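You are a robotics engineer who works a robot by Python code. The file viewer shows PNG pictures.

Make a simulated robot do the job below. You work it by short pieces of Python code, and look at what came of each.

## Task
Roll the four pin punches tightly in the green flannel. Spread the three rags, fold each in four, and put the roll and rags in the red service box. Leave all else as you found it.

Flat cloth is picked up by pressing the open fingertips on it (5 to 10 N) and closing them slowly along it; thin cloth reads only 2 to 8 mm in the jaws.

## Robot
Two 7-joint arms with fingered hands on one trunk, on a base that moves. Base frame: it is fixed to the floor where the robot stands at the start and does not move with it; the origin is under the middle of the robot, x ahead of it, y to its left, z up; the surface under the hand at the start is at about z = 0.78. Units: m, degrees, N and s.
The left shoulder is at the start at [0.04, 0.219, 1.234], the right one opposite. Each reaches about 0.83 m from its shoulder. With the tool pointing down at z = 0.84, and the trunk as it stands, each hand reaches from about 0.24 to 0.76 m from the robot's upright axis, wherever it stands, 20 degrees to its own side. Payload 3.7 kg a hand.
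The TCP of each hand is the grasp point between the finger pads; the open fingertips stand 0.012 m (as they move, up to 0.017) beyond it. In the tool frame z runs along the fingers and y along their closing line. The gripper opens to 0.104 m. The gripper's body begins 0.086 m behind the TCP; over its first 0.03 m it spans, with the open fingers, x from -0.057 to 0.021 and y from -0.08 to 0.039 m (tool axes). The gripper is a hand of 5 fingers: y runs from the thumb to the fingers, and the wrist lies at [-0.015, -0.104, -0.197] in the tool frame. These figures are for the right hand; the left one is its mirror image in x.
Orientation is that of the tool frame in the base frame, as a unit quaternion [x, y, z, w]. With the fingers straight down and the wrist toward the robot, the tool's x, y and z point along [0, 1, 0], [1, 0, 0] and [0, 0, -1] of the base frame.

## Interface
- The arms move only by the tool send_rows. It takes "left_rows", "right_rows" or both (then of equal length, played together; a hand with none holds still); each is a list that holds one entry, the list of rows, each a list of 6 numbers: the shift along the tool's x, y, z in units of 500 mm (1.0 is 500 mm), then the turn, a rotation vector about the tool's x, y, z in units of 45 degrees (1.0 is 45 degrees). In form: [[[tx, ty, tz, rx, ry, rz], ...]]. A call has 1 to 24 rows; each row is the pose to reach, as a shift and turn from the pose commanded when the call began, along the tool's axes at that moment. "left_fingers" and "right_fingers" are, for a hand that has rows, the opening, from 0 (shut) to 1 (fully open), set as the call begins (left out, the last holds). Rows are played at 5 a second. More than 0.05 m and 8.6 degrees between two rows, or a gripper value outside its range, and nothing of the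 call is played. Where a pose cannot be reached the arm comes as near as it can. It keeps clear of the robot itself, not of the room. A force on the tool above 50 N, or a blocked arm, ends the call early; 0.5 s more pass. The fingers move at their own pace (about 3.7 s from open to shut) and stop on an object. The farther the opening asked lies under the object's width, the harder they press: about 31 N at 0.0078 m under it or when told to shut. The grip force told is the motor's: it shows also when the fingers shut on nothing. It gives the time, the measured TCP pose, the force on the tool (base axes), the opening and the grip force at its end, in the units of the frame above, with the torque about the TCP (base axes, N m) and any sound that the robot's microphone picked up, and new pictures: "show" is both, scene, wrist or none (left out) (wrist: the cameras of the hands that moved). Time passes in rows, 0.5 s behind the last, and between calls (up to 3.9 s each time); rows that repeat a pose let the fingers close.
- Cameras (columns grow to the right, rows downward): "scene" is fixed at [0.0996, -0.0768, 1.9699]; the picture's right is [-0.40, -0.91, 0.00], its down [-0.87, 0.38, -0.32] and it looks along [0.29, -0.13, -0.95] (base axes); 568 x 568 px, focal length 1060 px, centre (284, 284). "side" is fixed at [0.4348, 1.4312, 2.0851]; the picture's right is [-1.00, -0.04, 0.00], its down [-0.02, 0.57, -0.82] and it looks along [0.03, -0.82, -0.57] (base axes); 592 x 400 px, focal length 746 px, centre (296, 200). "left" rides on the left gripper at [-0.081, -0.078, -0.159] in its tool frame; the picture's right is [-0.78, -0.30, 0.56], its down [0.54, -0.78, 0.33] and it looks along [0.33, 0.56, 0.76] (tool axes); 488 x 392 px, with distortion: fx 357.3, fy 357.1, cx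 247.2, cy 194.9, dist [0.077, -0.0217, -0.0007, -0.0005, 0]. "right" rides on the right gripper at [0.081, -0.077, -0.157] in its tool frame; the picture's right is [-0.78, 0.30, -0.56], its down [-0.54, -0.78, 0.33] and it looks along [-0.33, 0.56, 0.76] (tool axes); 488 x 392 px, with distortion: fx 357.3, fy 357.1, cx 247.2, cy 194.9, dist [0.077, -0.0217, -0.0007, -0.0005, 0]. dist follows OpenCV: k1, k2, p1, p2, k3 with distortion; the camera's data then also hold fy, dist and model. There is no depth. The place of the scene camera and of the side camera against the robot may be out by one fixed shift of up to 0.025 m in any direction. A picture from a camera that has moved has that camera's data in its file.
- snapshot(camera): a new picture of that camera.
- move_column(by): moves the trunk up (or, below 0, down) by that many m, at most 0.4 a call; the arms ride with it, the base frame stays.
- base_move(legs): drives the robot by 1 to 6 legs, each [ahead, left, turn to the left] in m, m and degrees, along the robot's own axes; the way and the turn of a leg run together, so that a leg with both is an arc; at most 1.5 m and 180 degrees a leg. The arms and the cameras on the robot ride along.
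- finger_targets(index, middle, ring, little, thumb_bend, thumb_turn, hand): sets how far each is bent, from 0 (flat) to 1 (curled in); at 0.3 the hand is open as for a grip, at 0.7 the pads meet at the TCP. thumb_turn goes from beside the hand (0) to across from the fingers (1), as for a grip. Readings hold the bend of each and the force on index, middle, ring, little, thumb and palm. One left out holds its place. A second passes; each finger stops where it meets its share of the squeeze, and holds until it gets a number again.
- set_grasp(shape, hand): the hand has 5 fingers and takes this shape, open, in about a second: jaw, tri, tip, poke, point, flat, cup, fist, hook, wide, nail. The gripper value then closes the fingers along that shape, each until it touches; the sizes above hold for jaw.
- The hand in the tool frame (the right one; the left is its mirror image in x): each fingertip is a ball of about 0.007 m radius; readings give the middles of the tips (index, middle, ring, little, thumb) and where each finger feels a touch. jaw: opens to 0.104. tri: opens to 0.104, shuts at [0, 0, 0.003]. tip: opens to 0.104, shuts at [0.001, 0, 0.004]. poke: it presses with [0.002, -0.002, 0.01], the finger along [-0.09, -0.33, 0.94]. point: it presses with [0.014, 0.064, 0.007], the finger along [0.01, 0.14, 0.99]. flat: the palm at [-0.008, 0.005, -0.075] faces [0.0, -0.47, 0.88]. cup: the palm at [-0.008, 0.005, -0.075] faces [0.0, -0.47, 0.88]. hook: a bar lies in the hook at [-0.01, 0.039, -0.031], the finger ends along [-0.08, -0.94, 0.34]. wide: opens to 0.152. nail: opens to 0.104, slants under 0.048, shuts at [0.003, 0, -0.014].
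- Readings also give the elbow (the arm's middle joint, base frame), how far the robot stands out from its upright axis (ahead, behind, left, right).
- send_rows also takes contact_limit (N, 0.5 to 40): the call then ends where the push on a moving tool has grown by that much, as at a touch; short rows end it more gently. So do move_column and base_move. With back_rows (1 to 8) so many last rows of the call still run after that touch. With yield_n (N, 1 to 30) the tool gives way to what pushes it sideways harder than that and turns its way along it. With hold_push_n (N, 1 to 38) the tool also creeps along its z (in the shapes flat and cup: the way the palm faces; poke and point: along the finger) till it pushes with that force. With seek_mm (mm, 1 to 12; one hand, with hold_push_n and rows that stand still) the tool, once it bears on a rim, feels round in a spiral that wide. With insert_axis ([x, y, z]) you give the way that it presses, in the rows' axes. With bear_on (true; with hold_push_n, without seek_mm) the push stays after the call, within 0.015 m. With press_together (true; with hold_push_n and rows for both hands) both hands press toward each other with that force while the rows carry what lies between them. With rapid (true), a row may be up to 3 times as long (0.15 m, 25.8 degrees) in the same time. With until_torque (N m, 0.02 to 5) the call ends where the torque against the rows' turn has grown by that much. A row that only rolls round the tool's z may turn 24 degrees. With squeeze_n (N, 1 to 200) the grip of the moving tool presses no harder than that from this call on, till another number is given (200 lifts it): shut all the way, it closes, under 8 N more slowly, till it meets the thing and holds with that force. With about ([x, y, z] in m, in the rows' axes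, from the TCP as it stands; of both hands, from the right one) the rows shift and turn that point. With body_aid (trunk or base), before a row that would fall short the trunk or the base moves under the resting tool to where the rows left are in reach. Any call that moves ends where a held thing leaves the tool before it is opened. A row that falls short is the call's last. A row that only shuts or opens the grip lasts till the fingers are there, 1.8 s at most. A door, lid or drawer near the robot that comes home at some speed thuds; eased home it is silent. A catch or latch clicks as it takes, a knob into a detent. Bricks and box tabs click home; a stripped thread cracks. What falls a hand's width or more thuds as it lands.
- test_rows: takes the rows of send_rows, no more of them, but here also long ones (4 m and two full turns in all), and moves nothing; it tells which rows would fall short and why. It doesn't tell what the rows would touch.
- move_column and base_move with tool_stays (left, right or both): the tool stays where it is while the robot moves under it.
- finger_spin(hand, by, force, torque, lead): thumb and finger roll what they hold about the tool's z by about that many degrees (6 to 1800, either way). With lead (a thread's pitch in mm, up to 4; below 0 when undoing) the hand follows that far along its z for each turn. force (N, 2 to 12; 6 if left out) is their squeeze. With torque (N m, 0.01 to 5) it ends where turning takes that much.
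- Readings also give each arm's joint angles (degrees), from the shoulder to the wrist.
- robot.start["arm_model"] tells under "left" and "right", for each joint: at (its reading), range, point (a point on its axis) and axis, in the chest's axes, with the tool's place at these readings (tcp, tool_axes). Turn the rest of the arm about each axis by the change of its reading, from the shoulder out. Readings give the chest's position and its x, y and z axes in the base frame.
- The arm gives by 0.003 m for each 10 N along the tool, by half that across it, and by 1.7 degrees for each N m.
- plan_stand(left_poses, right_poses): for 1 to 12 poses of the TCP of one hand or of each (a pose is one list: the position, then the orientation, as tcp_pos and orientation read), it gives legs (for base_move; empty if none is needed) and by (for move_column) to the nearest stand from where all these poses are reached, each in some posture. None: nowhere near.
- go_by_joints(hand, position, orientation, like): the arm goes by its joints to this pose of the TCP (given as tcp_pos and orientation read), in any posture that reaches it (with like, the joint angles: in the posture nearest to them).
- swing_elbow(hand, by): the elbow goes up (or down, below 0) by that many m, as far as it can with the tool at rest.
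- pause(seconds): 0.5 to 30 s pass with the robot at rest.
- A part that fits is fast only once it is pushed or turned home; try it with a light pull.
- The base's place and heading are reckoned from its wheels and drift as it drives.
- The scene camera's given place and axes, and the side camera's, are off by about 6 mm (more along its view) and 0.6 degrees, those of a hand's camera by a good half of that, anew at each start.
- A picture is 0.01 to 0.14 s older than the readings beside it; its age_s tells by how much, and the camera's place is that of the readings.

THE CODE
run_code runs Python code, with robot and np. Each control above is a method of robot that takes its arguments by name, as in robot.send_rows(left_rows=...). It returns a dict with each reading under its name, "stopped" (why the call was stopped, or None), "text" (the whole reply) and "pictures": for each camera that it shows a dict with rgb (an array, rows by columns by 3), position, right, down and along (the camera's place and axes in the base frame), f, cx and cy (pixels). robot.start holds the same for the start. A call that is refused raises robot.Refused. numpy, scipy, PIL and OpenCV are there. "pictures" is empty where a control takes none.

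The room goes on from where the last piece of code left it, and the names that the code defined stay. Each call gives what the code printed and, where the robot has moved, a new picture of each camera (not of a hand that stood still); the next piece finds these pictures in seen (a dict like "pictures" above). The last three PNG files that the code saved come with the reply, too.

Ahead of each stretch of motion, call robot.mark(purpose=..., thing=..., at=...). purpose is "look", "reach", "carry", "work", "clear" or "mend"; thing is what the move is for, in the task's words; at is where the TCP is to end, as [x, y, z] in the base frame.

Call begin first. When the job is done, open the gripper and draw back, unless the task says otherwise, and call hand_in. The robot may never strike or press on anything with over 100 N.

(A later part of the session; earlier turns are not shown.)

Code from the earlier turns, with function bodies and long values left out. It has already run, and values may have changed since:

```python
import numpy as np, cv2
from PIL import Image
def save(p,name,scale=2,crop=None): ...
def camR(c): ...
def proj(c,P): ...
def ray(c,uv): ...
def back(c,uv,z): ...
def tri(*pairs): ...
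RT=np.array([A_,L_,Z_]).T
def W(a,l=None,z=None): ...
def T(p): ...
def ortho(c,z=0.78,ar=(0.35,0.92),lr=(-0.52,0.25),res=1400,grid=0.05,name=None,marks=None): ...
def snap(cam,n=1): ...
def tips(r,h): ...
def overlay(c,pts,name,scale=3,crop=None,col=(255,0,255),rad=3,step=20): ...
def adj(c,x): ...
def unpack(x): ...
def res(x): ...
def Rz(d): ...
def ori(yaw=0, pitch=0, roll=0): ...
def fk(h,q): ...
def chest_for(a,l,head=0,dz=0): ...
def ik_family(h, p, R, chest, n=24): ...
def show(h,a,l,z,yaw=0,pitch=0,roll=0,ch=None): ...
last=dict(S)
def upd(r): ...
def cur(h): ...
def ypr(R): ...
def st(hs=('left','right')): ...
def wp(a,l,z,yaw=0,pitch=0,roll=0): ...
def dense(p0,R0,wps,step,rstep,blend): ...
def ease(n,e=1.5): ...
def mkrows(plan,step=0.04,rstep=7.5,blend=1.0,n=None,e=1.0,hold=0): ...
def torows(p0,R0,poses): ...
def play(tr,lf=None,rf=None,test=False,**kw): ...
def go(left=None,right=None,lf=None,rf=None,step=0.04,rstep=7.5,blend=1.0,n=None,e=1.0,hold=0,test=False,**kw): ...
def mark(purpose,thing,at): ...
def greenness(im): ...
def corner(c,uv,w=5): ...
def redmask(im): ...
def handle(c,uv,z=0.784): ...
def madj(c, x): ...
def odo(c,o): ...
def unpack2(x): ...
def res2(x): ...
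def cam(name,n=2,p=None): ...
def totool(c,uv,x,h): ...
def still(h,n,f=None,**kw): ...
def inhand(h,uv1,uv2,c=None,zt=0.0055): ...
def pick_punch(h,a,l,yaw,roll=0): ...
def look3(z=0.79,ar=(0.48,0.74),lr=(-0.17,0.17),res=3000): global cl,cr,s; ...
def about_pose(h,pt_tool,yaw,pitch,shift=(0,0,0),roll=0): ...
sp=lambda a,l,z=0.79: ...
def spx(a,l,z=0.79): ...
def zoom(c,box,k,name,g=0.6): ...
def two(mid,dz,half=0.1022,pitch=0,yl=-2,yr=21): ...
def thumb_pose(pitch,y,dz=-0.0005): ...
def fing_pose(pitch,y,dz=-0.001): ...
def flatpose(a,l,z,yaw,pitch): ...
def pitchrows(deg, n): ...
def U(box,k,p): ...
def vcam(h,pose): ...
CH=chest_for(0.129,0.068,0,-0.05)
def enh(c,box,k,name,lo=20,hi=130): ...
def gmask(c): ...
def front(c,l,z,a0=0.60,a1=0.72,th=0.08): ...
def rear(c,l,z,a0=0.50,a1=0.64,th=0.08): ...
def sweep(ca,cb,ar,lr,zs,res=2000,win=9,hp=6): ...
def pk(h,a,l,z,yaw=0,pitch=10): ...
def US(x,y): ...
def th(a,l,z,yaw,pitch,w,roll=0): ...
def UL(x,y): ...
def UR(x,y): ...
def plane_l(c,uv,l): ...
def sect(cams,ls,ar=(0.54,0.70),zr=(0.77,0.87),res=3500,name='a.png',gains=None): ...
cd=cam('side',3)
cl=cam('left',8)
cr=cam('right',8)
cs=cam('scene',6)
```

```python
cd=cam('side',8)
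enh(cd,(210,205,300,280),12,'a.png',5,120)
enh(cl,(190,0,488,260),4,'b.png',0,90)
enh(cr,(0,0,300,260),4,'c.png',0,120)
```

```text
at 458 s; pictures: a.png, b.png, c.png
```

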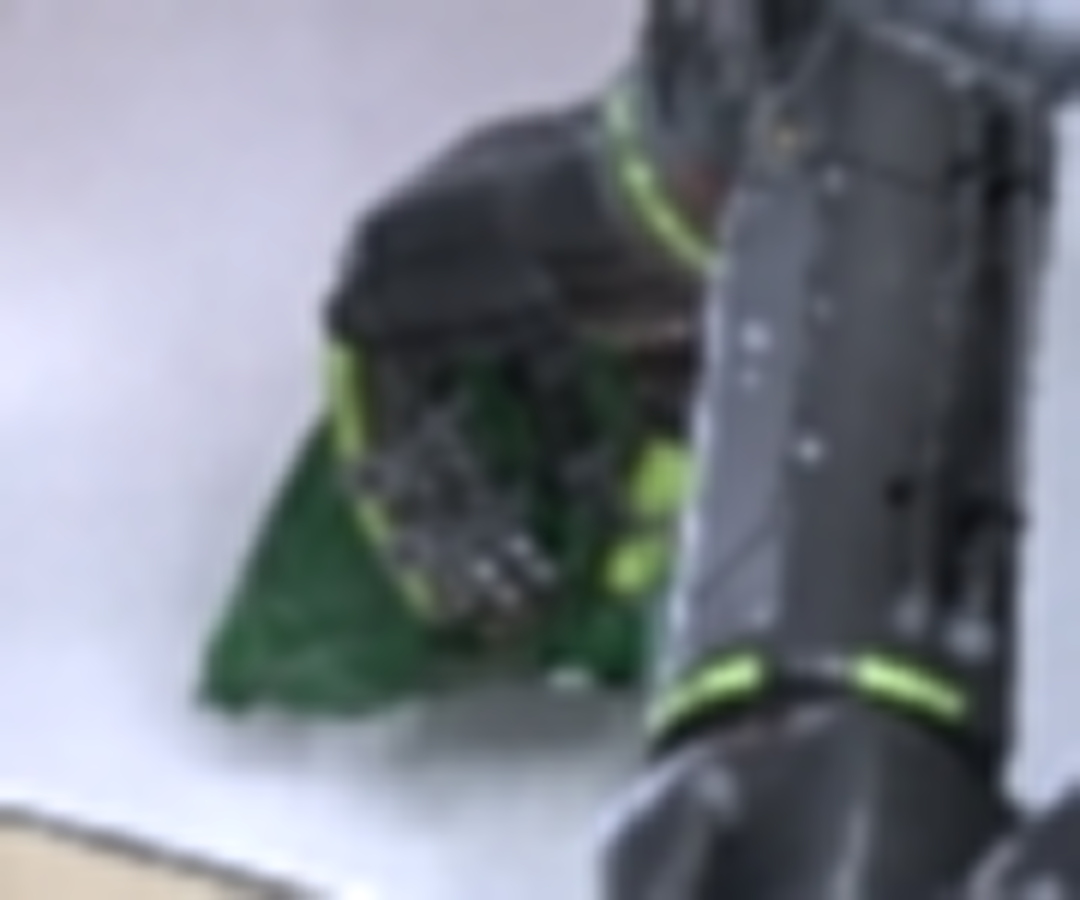

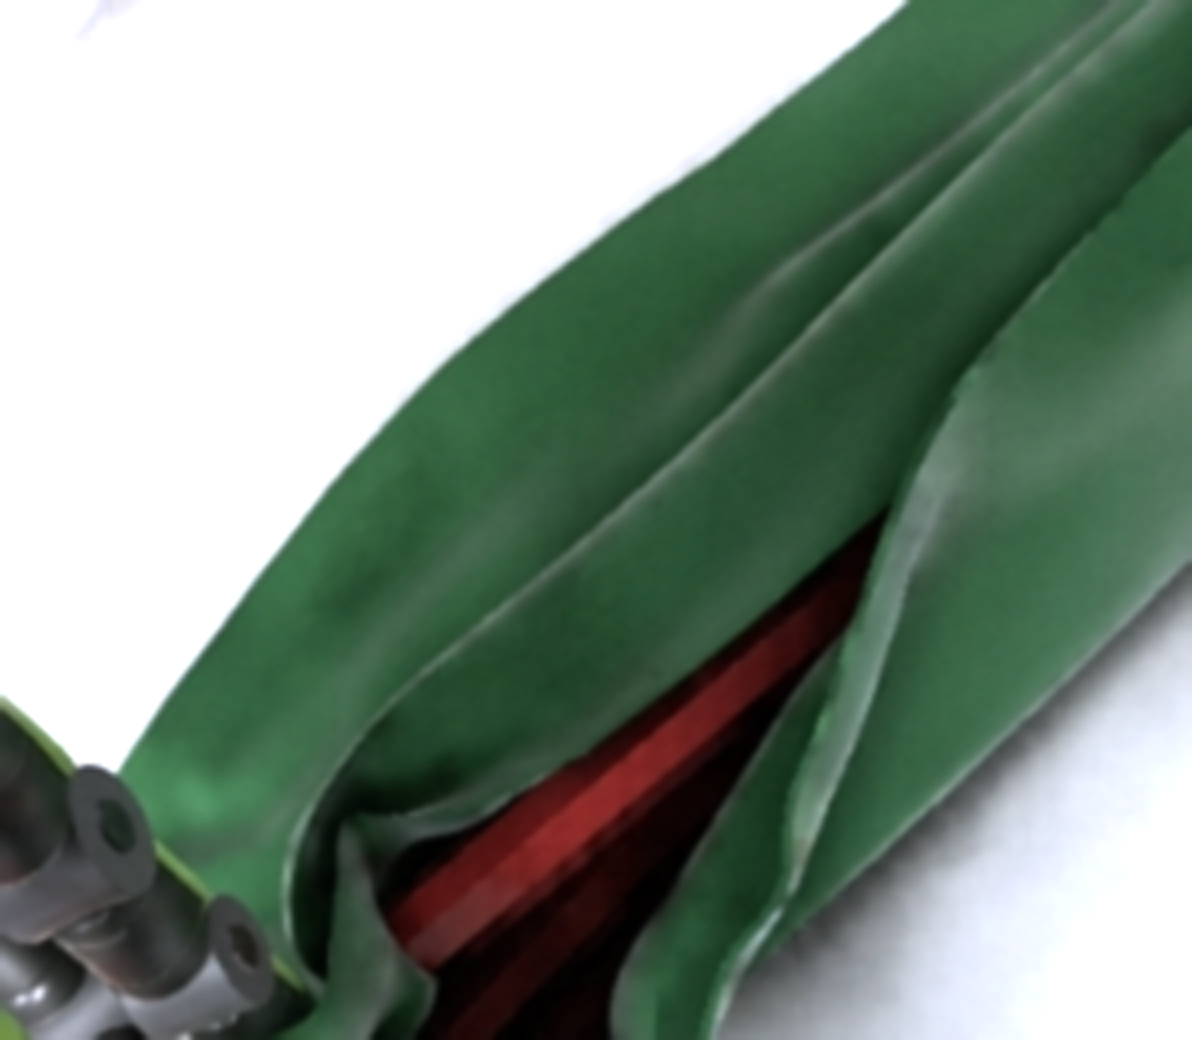

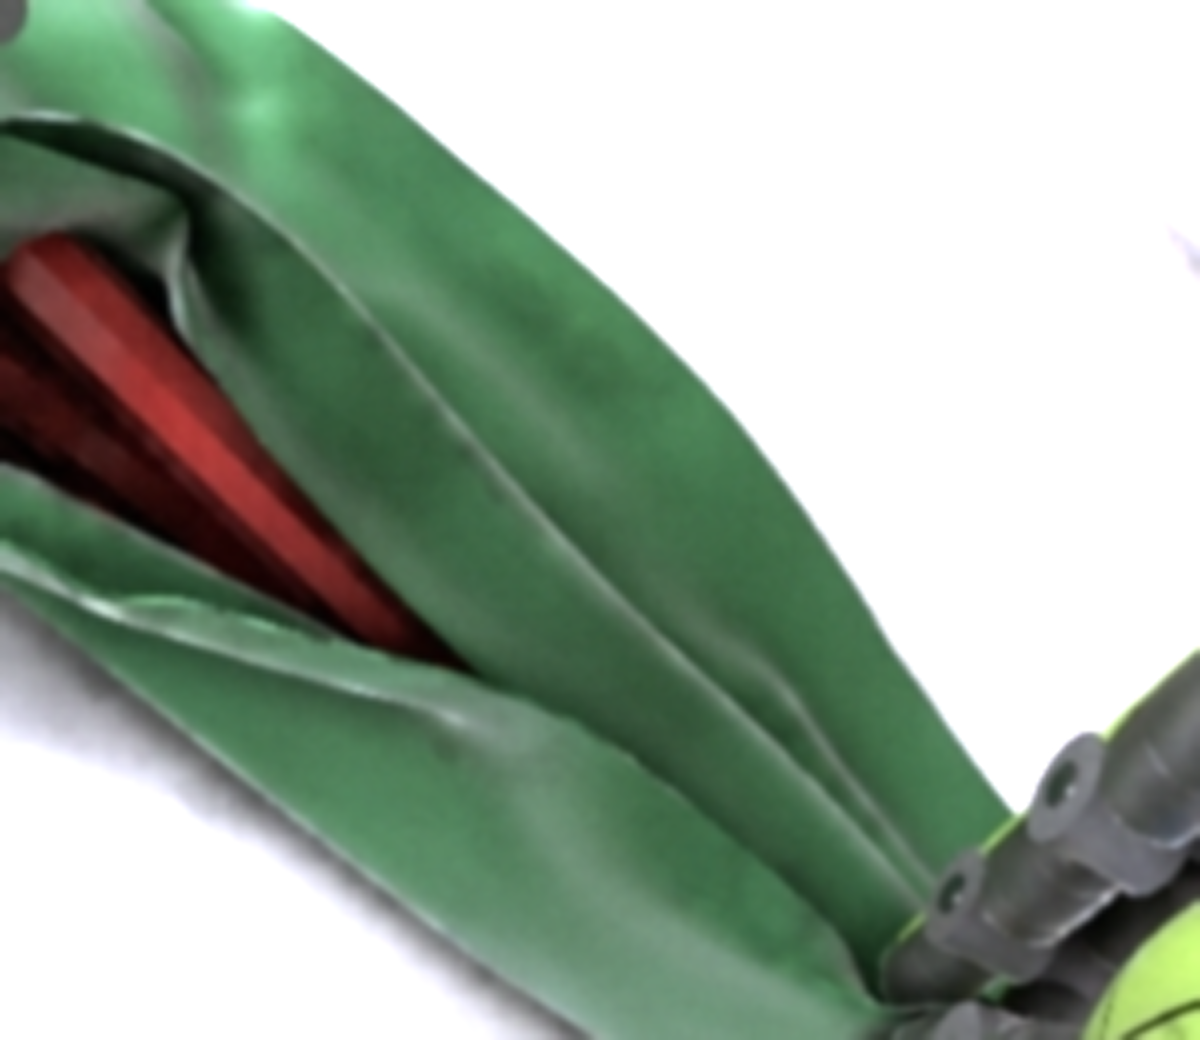

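```python
mark('work','green flannel',[0.610,0.098,0.803])
go(left=[wp(0.590,0.088,0.834,-14,-4,-1),wp(0.603,0.093,0.820,-12,-9,-3),wp(0.609,0.098,0.804,-10,-12,-4)],
   right=[wp(0.591,-0.089,0.835,14,-4,1),wp(0.606,-0.094,0.819,12,-9,3),wp(0.614,-0.099,0.800,10,-12,4)],step=0.007)
st()
cs=cam('scene');cl=cam('left',3);cr=cam('right',3);cd=cam('side',3)
enh(cl,(150,60,488,392),3,'a.png',0,90)
enh(cr,(0,60,338,392),3,'b.png',0,110)
ortho(cs,0.79,(0.50,0.78),(-0.17,0.18),3000,0.05,'c.png')
```

```text
left tcp [0.6087 0.0984 0.8047] ypr [-10.2 -11.7  -3.9] F [-0.1 -0.9  0.8] w 0.0 gf 23.9 ff [0.0, 0.0, 0.1, 0.0, 0.0, 0.0] elbow [0.388 0.379 0.977] q [44.9, 19.4, -60.7, 94.2, 31.2, -81.5, 50.1]
right tcp [ 0.6143 -0.0985  0.7999] ypr [ 10.3 -11.9   3.9] F [-0.3  1.7  0.6] w 0.0 gf 24.0 ff [0.0, 0.0, 0.0, 0.0, 0.0, 0.1] elbow [ 0.305 -0.254  0.918] q [23.3, 20.7, -22.5, 99.9, 25.2, -87.5, 17.5]
   t 460.6 stopped None
at 461 s; pictures: scene, right, left, side, a.png, b.png, c.png
```

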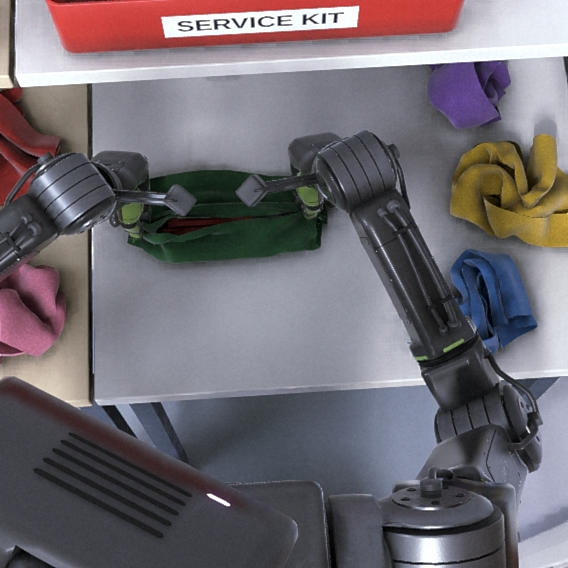

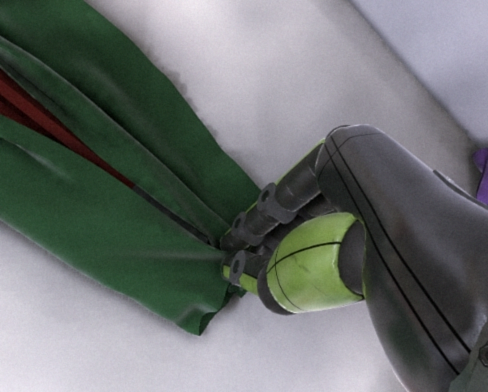

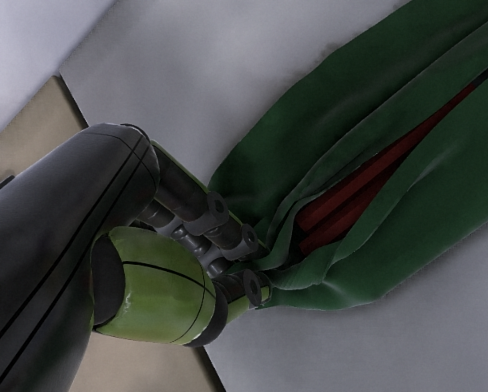

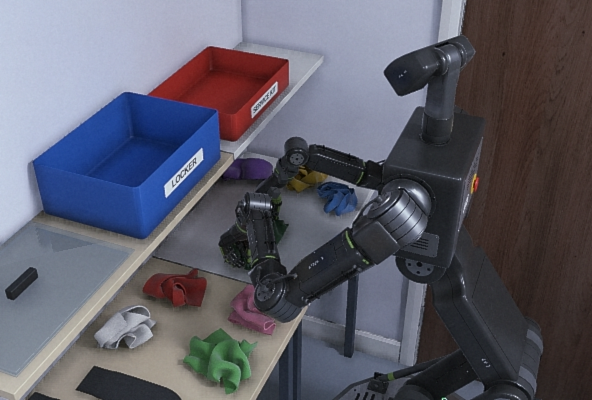

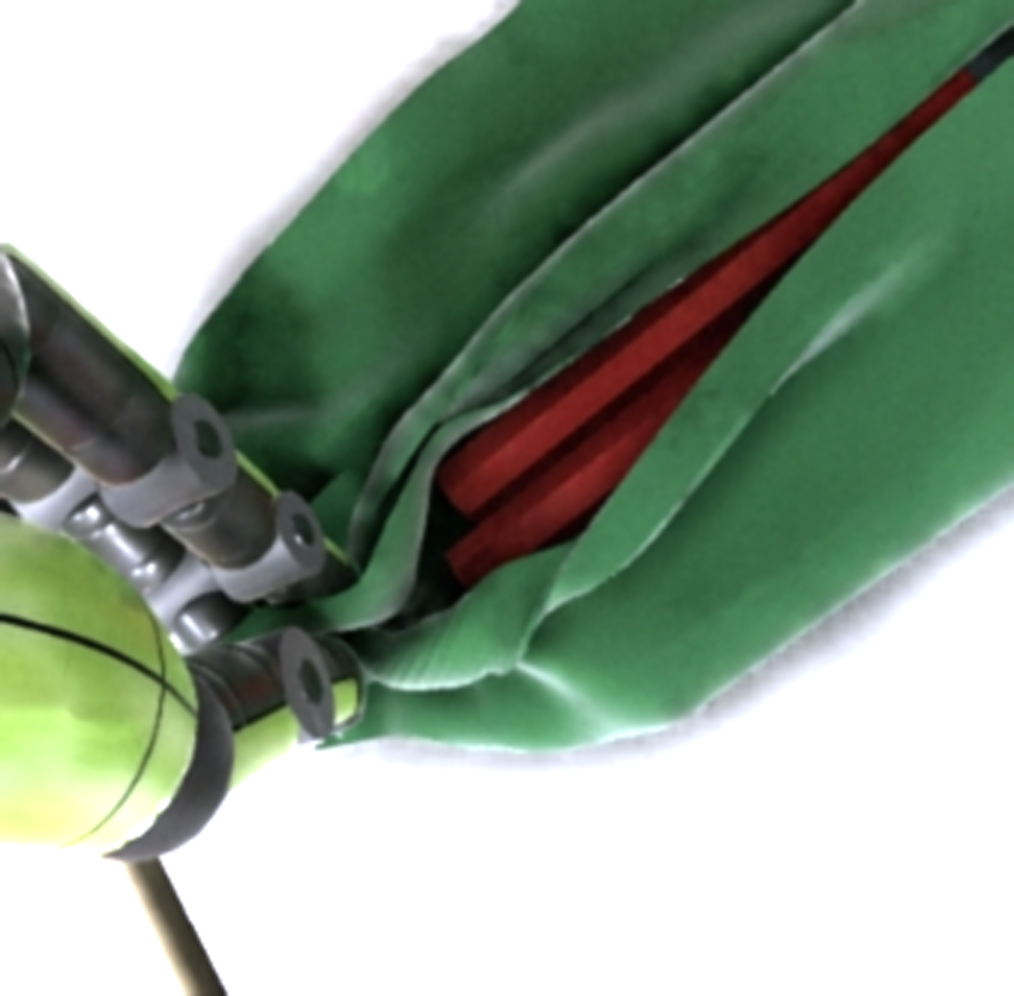

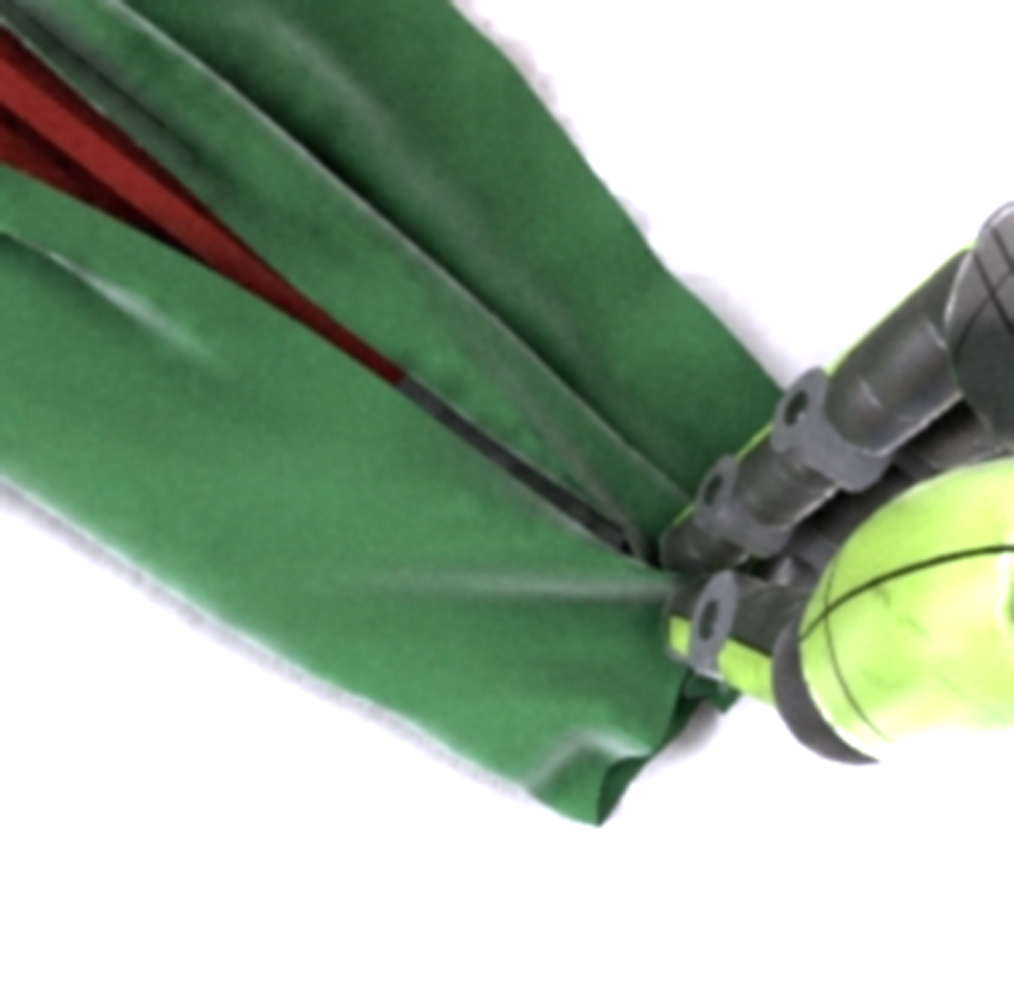

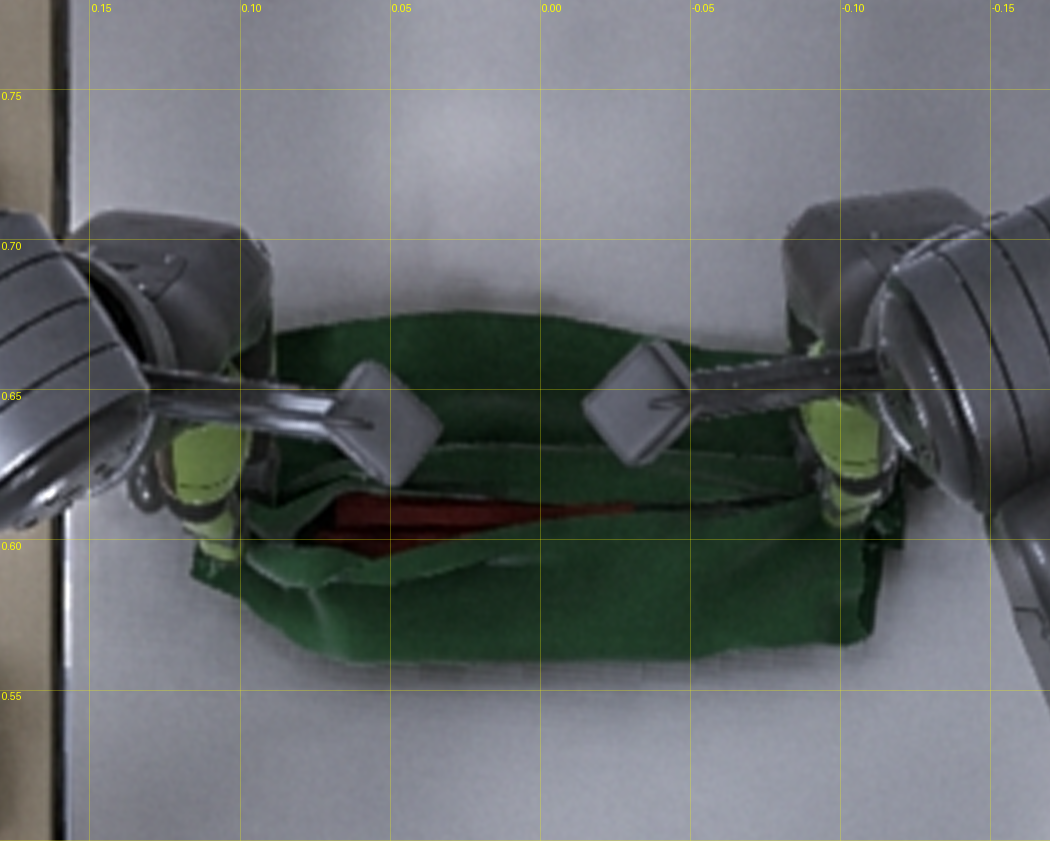

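```python
mark('work','green flannel',[0.645,0.092,0.93])
Lp=[wp(0.603,0.096,0.832,-11,-3,-1),wp(0.606,0.092,0.865,-12,3,0),wp(0.645,0.092,0.930,-12,12,0)]
Rp=[wp(0.605,-0.097,0.833,11,-3,1),wp(0.606,-0.093,0.868,12,3,0),wp(0.645,-0.093,0.932,12,12,0)]
for p,R in (Lp[-1],Rp[-1]):
    print('wrist',T(p+R@np.array([0,-0.104,-0.197])).round(3),'knuckle',T(p+R@np.array([0,0.04,-0.10])).round(3))
go(left=Lp,right=Rp,step=0.012)
st()
cs=cam('scene');cl=cam('left',3);cr=cam('right',3);cd=cam('side',4)
enh(cl,(150,0,488,392),3,'a.png',0,90)
enh(cr,(0,0,338,392),3,'b.png',0,110)
enh(cd,(190,170,310,285),9,'c.png',5,120)
```

```text
wrist [0.505 0.122 1.101] knuckle [0.663 0.088 1.036]
wrist [ 0.505 -0.123  1.103] knuckle [ 0.663 -0.089  1.038]
left tcp [0.6458 0.0927 0.9296] ypr [-11.8  11.9  -0.3] F [ 0.   0.  -0.1] w 0.0 gf 24.3 ff [0.0, 0.0, 0.0, 0.0, 0.1, 0.0] elbow [0.403 0.394 1.003] q [50.5, 22.2, -59.9, 110.3, 17.2, -83.6, 53.9]
right tcp [ 0.6454 -0.0929  0.932 ] ypr [11.8 11.6 -0.1] F [-0.1  0.5  0. ] w 0.0 gf 24.2 ff [0.1, 0.0, 0.0, 0.1, 0.0, 0.0] elbow [ 0.313 -0.268  0.929] q [25.5, 23.2, -19.8, 118.3, 19.7, -84.7, 19.4]
   t 463.9 stopped None
at 464 s; pictures: scene, right, left, side, a.png, b.png, c.png
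```

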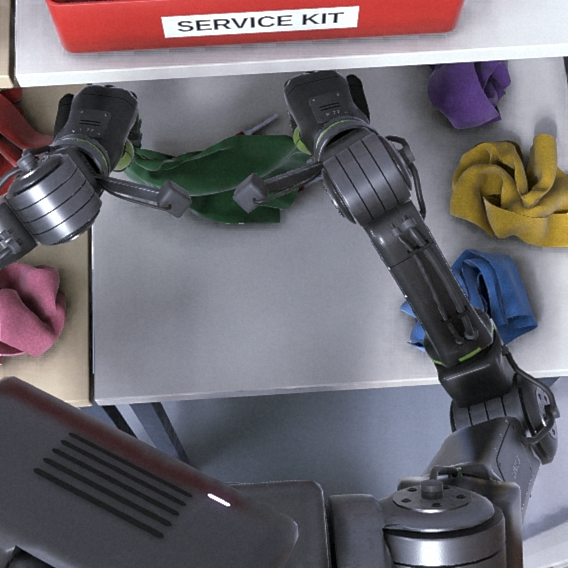

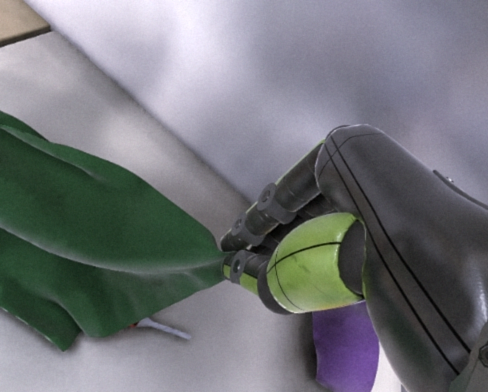

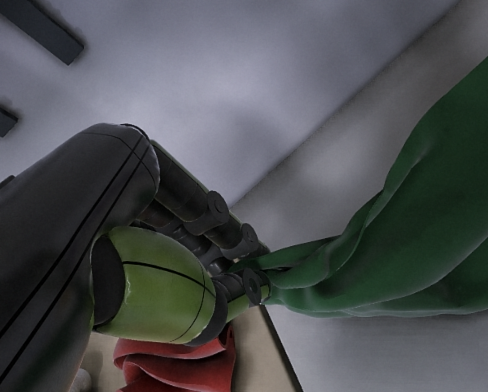

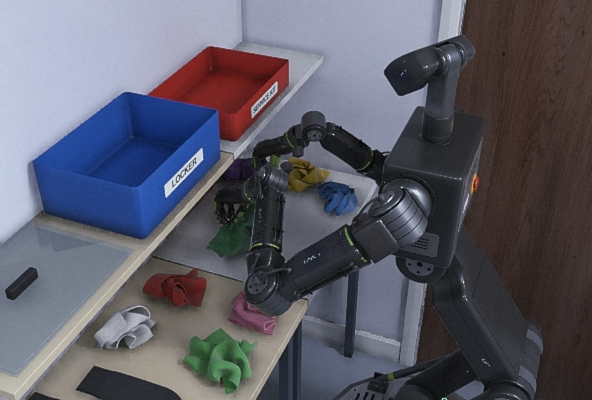

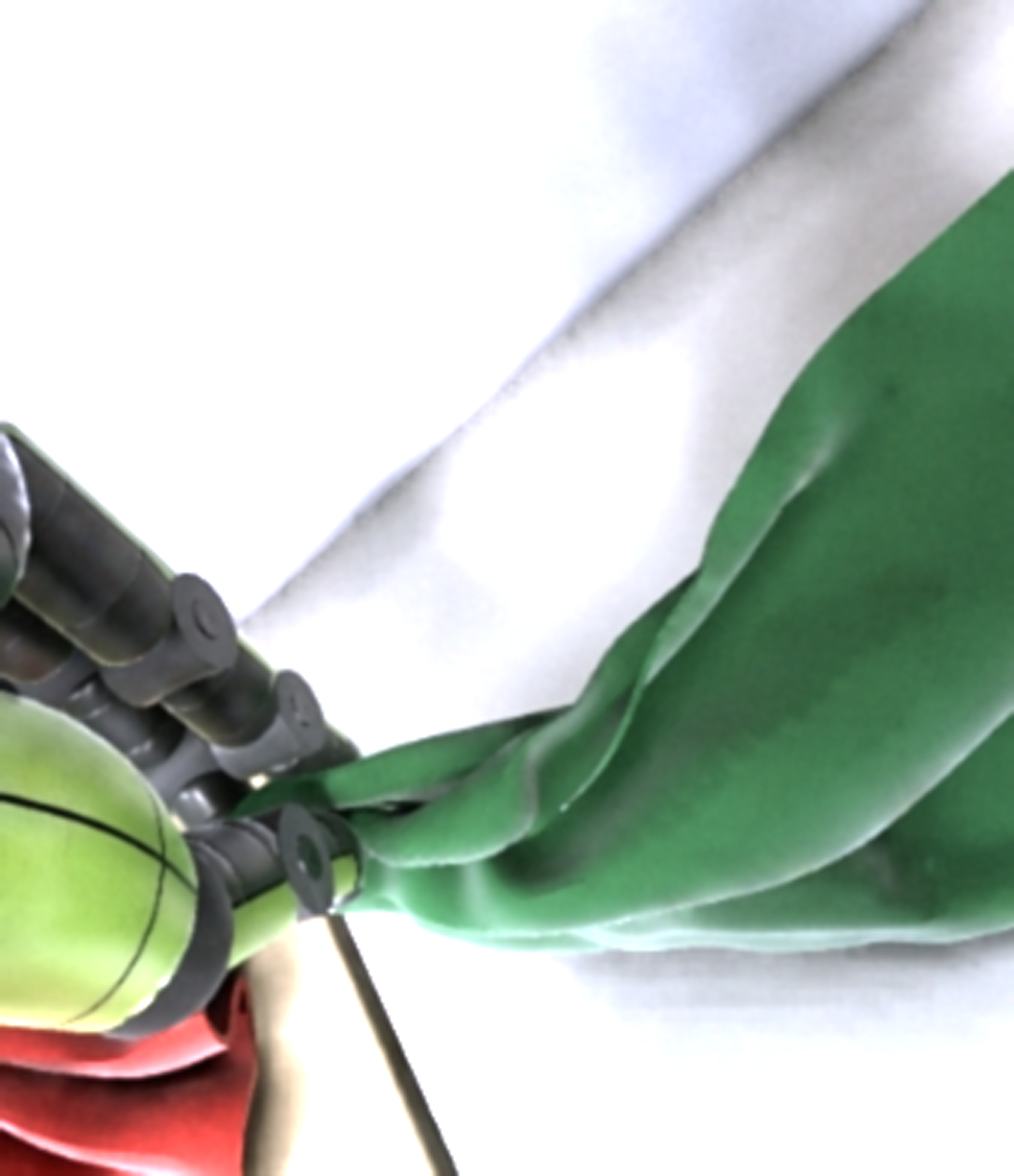

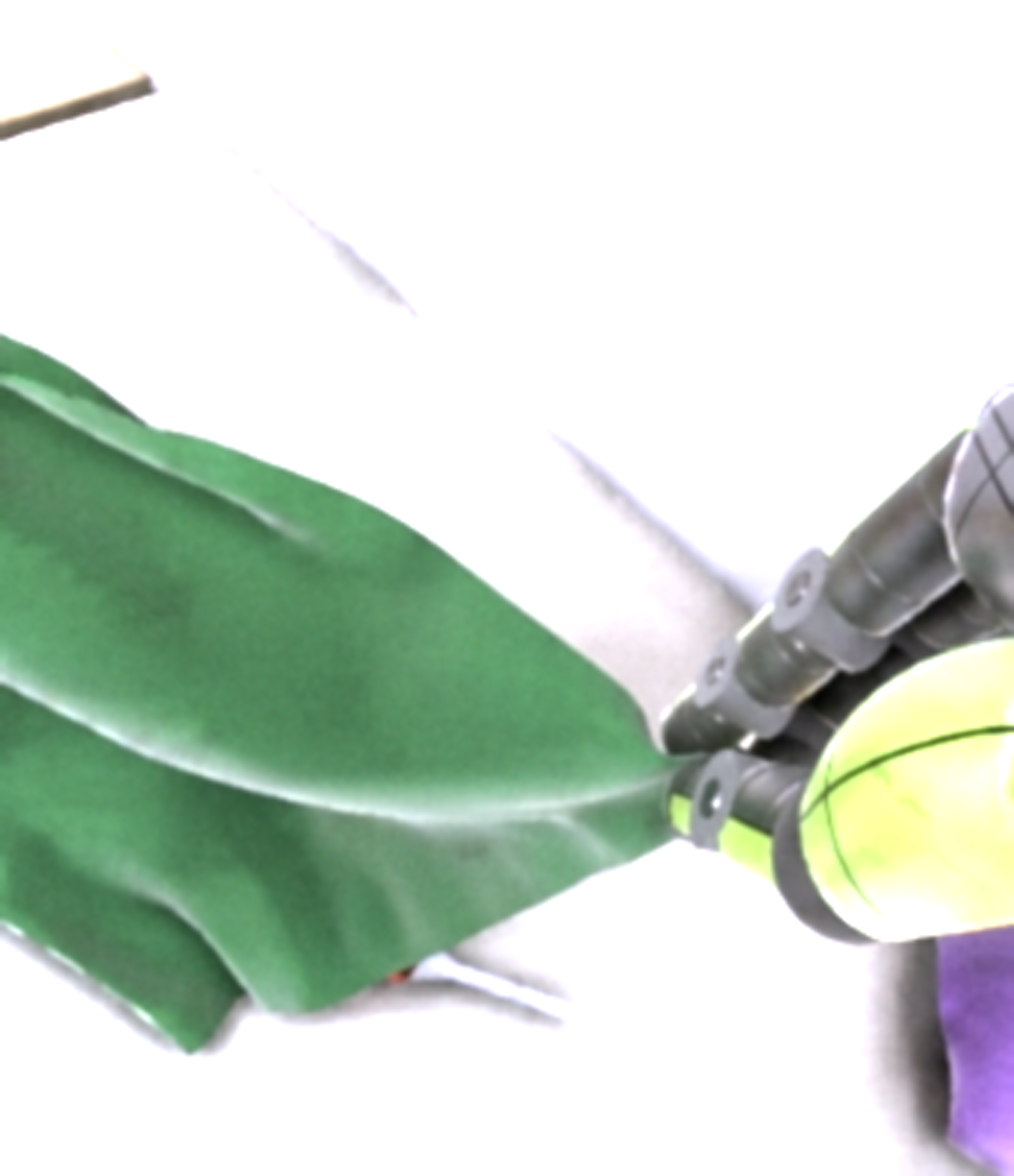

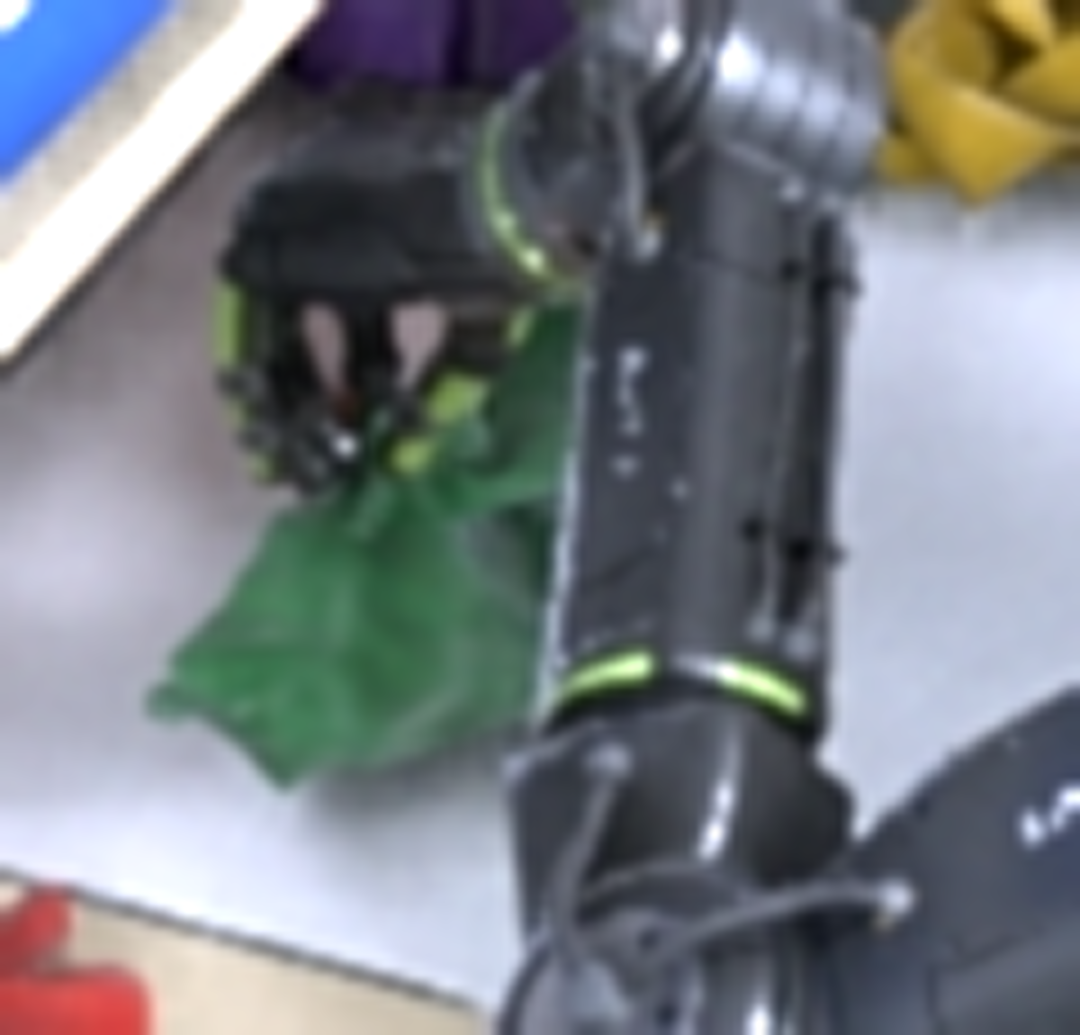

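```python
print(last['text'][-900:])
cs=cam('scene',4)
ortho(cs,0.785,(0.50,0.82),(-0.22,0.18),2800,0.05,'a.png')
Image.fromarray(cv2.resize(cr['rgb'],None,fx=2.4,fy=2.4,interpolation=cv2.INTER_CUBIC)).save('b.png')
enh(cd,(170,140,370,300),6,'c.png',5,160)
```

```text
ion: [0.754, 0.649, 0.065, 0.077]
right_force: [0.1, 0.5, 0.0]
right_torque: [-0.05, 0.01, -0.04]
right_grip_width: 0.0
right_grasp_force: 24.2
right_shape: jaw
right_bend: [0.68, 0.71, 0.72, 0.72, 0.71, 1.0]
right_finger forces: [0.1, 0.0, 0.0, 0.1, 0.0, 0.0]
right_fingertips: [[0.0065, 0.0054, 0.0049], [-0.0107, 0.001, 0.0048], [-0.0279, 0.0001, -0.0001], [-0.0416, 0.0023, -0.012], [0.0002, -0.0059, 0.0025]]
right_joint angles: [25.5, 23.2, -19.8, 118.3, 19.7, -84.7, 19.4]
right_elbow: [0.201, -0.36, 0.929]
left joints allow a turn about the tool's z of: [210.0, -50.0]
right joints allow a turn about the tool's z of: [80.0, -210.0]
trunk travel left (down, up): [-0.423, 0.048]
robot x, y, heading: [0.144, 0.0217, -19.9]
stands out: [0.56, 0.33, 0.39, 0.41]
chest position: [0.1458, 0.0195, 1.1859]
chest axes: [[0.9399, -0.3413, -0.0022], [0.3413, 0.9399, 0.0004], [0.0019, -0.0011, 1.0]]
at 464 s; pictures: a.png, b.png, c.png
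```

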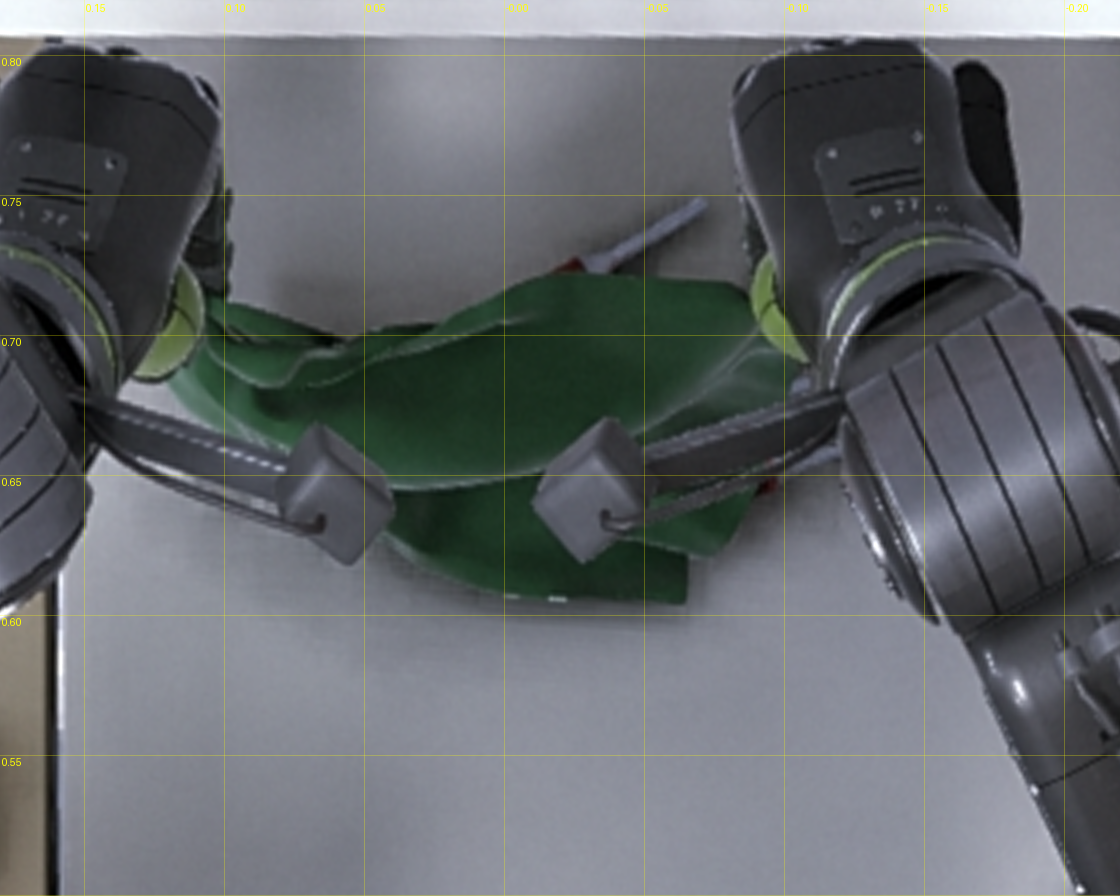

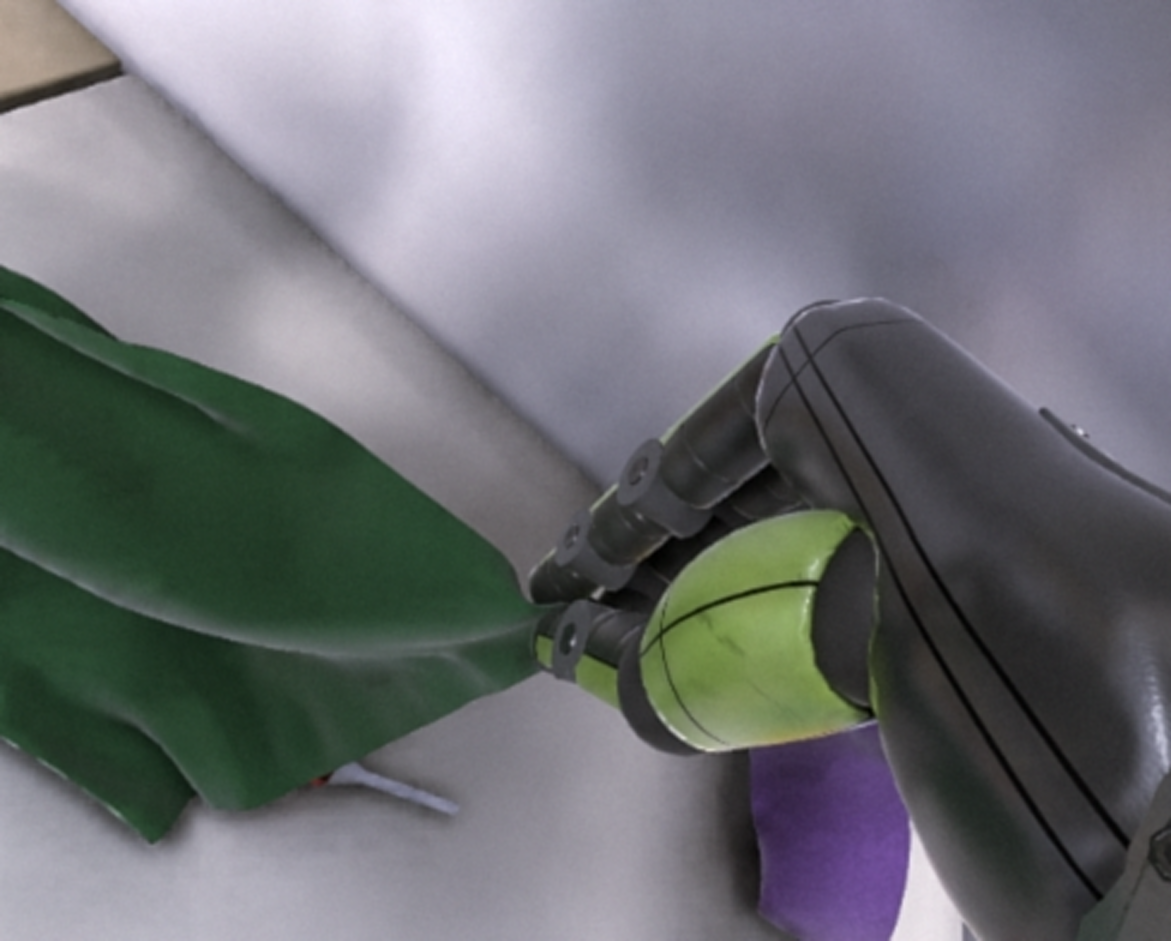

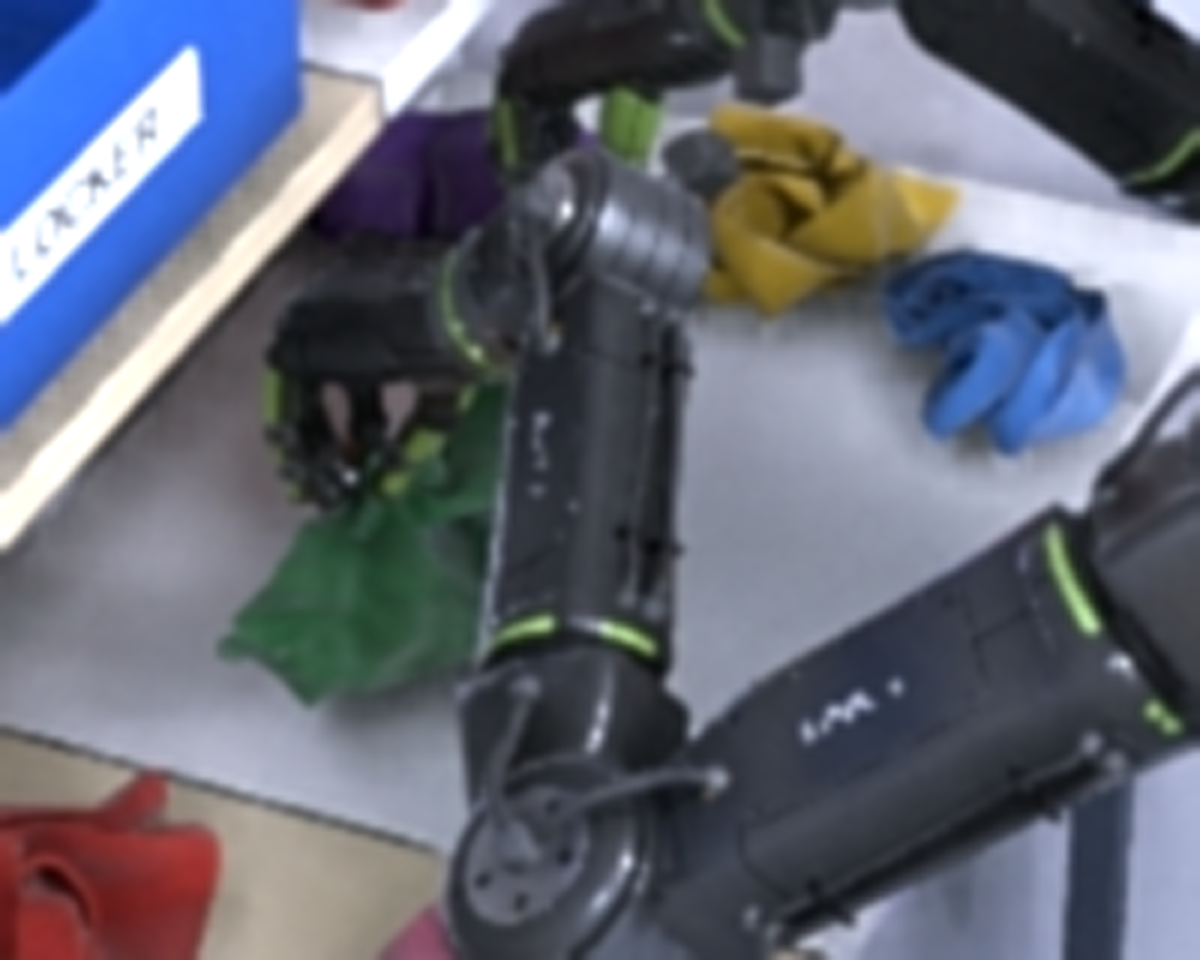

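```python
for a,z,p in [(0.45,1.06,0),(0.45,1.06,30),(0.50,1.06,15),(0.55,1.06,20),(0.55,1.06,45),(0.50,1.0,10)]:
    show('left',a,0.10,z,-12,p,0,CH);show('right',a,-0.10,z,12,p,0,CH)
```

```text
left (0.45, 0.1, 1.06, -12, 0, 0)
    75 [  84.   21.  -66.  140.   64. -115.   92.] [0.47  0.387 1.161] [0.351 0.136 1.257]
    90 [  98.   26.  -78.  140.   70. -102.   98.] [0.459 0.408 1.229] [0.351 0.136 1.257]
right (0.45, -0.1, 1.06, 12, 0, 0)
left (0.45, 0.1, 1.06, -12, 30, 0)
right (0.45, -0.1, 1.06, 12, 30, 0)
left (0.5, 0.1, 1.06, -12, 15, 0)
    75 [  80.   25.  -71.  142.   41. -111.   85.] [0.46  0.406 1.137] [0.355 0.146 1.224]
    90 [  94.   28.  -84.  142.   48. -101.   96.] [0.456 0.421 1.209] [0.355 0.146 1.224]
right (0.5, -0.1, 1.06, 12, 15, 0)
left (0.55, 0.1, 1.06, -12, 20, 0)
    0 [  28.  -16.  -28.  137.  -18. -112.    4.] [0.326 0.19  0.926] [0.391 0.149 1.21 ]
    45 [  52.   16.  -49.  137.   15. -114.   51.] [0.422 0.359 1.006] [0.391 0.149 1.21 ]
    60 [  64.   23.  -59.  137.   24. -109.   66.] [0.441 0.398 1.063] [0.391 0.149 1.21 ]
    75 [  78.   29.  -72.  137.   32. -102.   79.] [0.45  0.425 1.129] [0.391 0.149 1.21 ]
    90 [ 93.  31. -87. 137.  38. -94.  90.] [0.449 0.437 1.2  ] [0.391 0.149 1.21 ]
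right (0.55, -0.1, 1.06, 12, 20, 0)
left (0.55, 0.1, 1.06, -12, 45, 0)
right (0.55, -0.1, 1.06, 12, 45, 0)
left (0.5, 0.1, 1.0, -12, 10, 0)
    60 [  60.   23.  -65.  140.   27. -113.   72.] [0.431 0.396 1.04 ] [0.369 0.143 1.176]
    75 [  74.   28.  -78.  140.   36. -105.   85.] [0.449 0.417 1.107] [0.369 0.143 1.176]
    90 [ 89.  29. -91. 140.  42. -96.  97.] [0.456 0.424 1.179] [0.369 0.143 1.176]
right (0.5, -0.1, 1.0, 12, 10, 0)
at 464 s; pictures: none, as the robot has not moved
```

```python
mark('mend','green flannel',[0.44,0.098,0.83])
Lp=[wp(0.56,0.096,0.905,-11,8,0),wp(0.48,0.098,0.86,-10,4,0),wp(0.44,0.098,0.835,-10,2,0)]
Rp=[wp(0.56,-0.097,0.905,11,8,0),wp(0.48,-0.099,0.858,10,4,0),wp(0.44,-0.099,0.832,10,2,0)]
go(left=Lp,right=Rp,step=0.022,test=True)
go(left=Lp,right=Rp,step=0.022)
st()
cs=cam('scene',3);cl=cam('left');cr=cam('right');cd=cam('side',3)
ortho(cs,0.785,(0.38,0.82),(-0.25,0.20),2300,0.05,'a.png')
Image.fromarray(np.hstack([cv2.resize(cl['rgb'],None,fx=1.6,fy=1.6,interpolation=cv2.INTER_CUBIC),cv2.resize(cr['rgb'],None,fx=1.6,fy=1.6,interpolation=cv2.INTER_CUBIC)])).save('b.png')
enh(cd,(180,170,340,300),7,'c.png',5,160)
```

```text
['every row is in reach', 'left fingertips at the last pose, as now bent (base frame): [[0.445, -0.069, 0.83], [0.452, -0.051, 0.83], [0.459, -0.037, 0.833], [0.469, -0.025, 0.846], [0.436, -0.057, 0.83]]', 'right fingertips at the last pose, as now bent (base frame): [[0.384, -0.241, 0.826], [0.377, -0.257, 0.826], [0.373, -0.273, 0.831], [0.372, -0.287, 0.843], [0.372, -0.245, 0.827]]']
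left tcp [0.439  0.0969 0.8347] ypr [-10.    2.1   0.1] F [ 0.5 -0.4  0.1] w 0.0 gf 24.0 ff [0.0, 0.1, 0.0, 0.1, 0.0, 0.0] elbow [0.321 0.41  0.936] q [30.8, 25.7, -75.7, 133.7, 0.0, -100.7, 69.0]
right tcp [ 0.4401 -0.0995  0.8306] ypr [10.1  2.2 -0.2] F [0.1 0.7 0.1] w 0.0 gf 23.5 ff [0.0, 0.0, 0.1, 0.1, 0.2, 0.0] elbow [ 0.123 -0.308  0.915] q [-13.5, 31.2, -21.0, 143.4, 5.5, -81.4, 28.6]
   t 467.7 stopped None
at 468 s; pictures: scene, right, left, side, a.png, b.png, c.png
```

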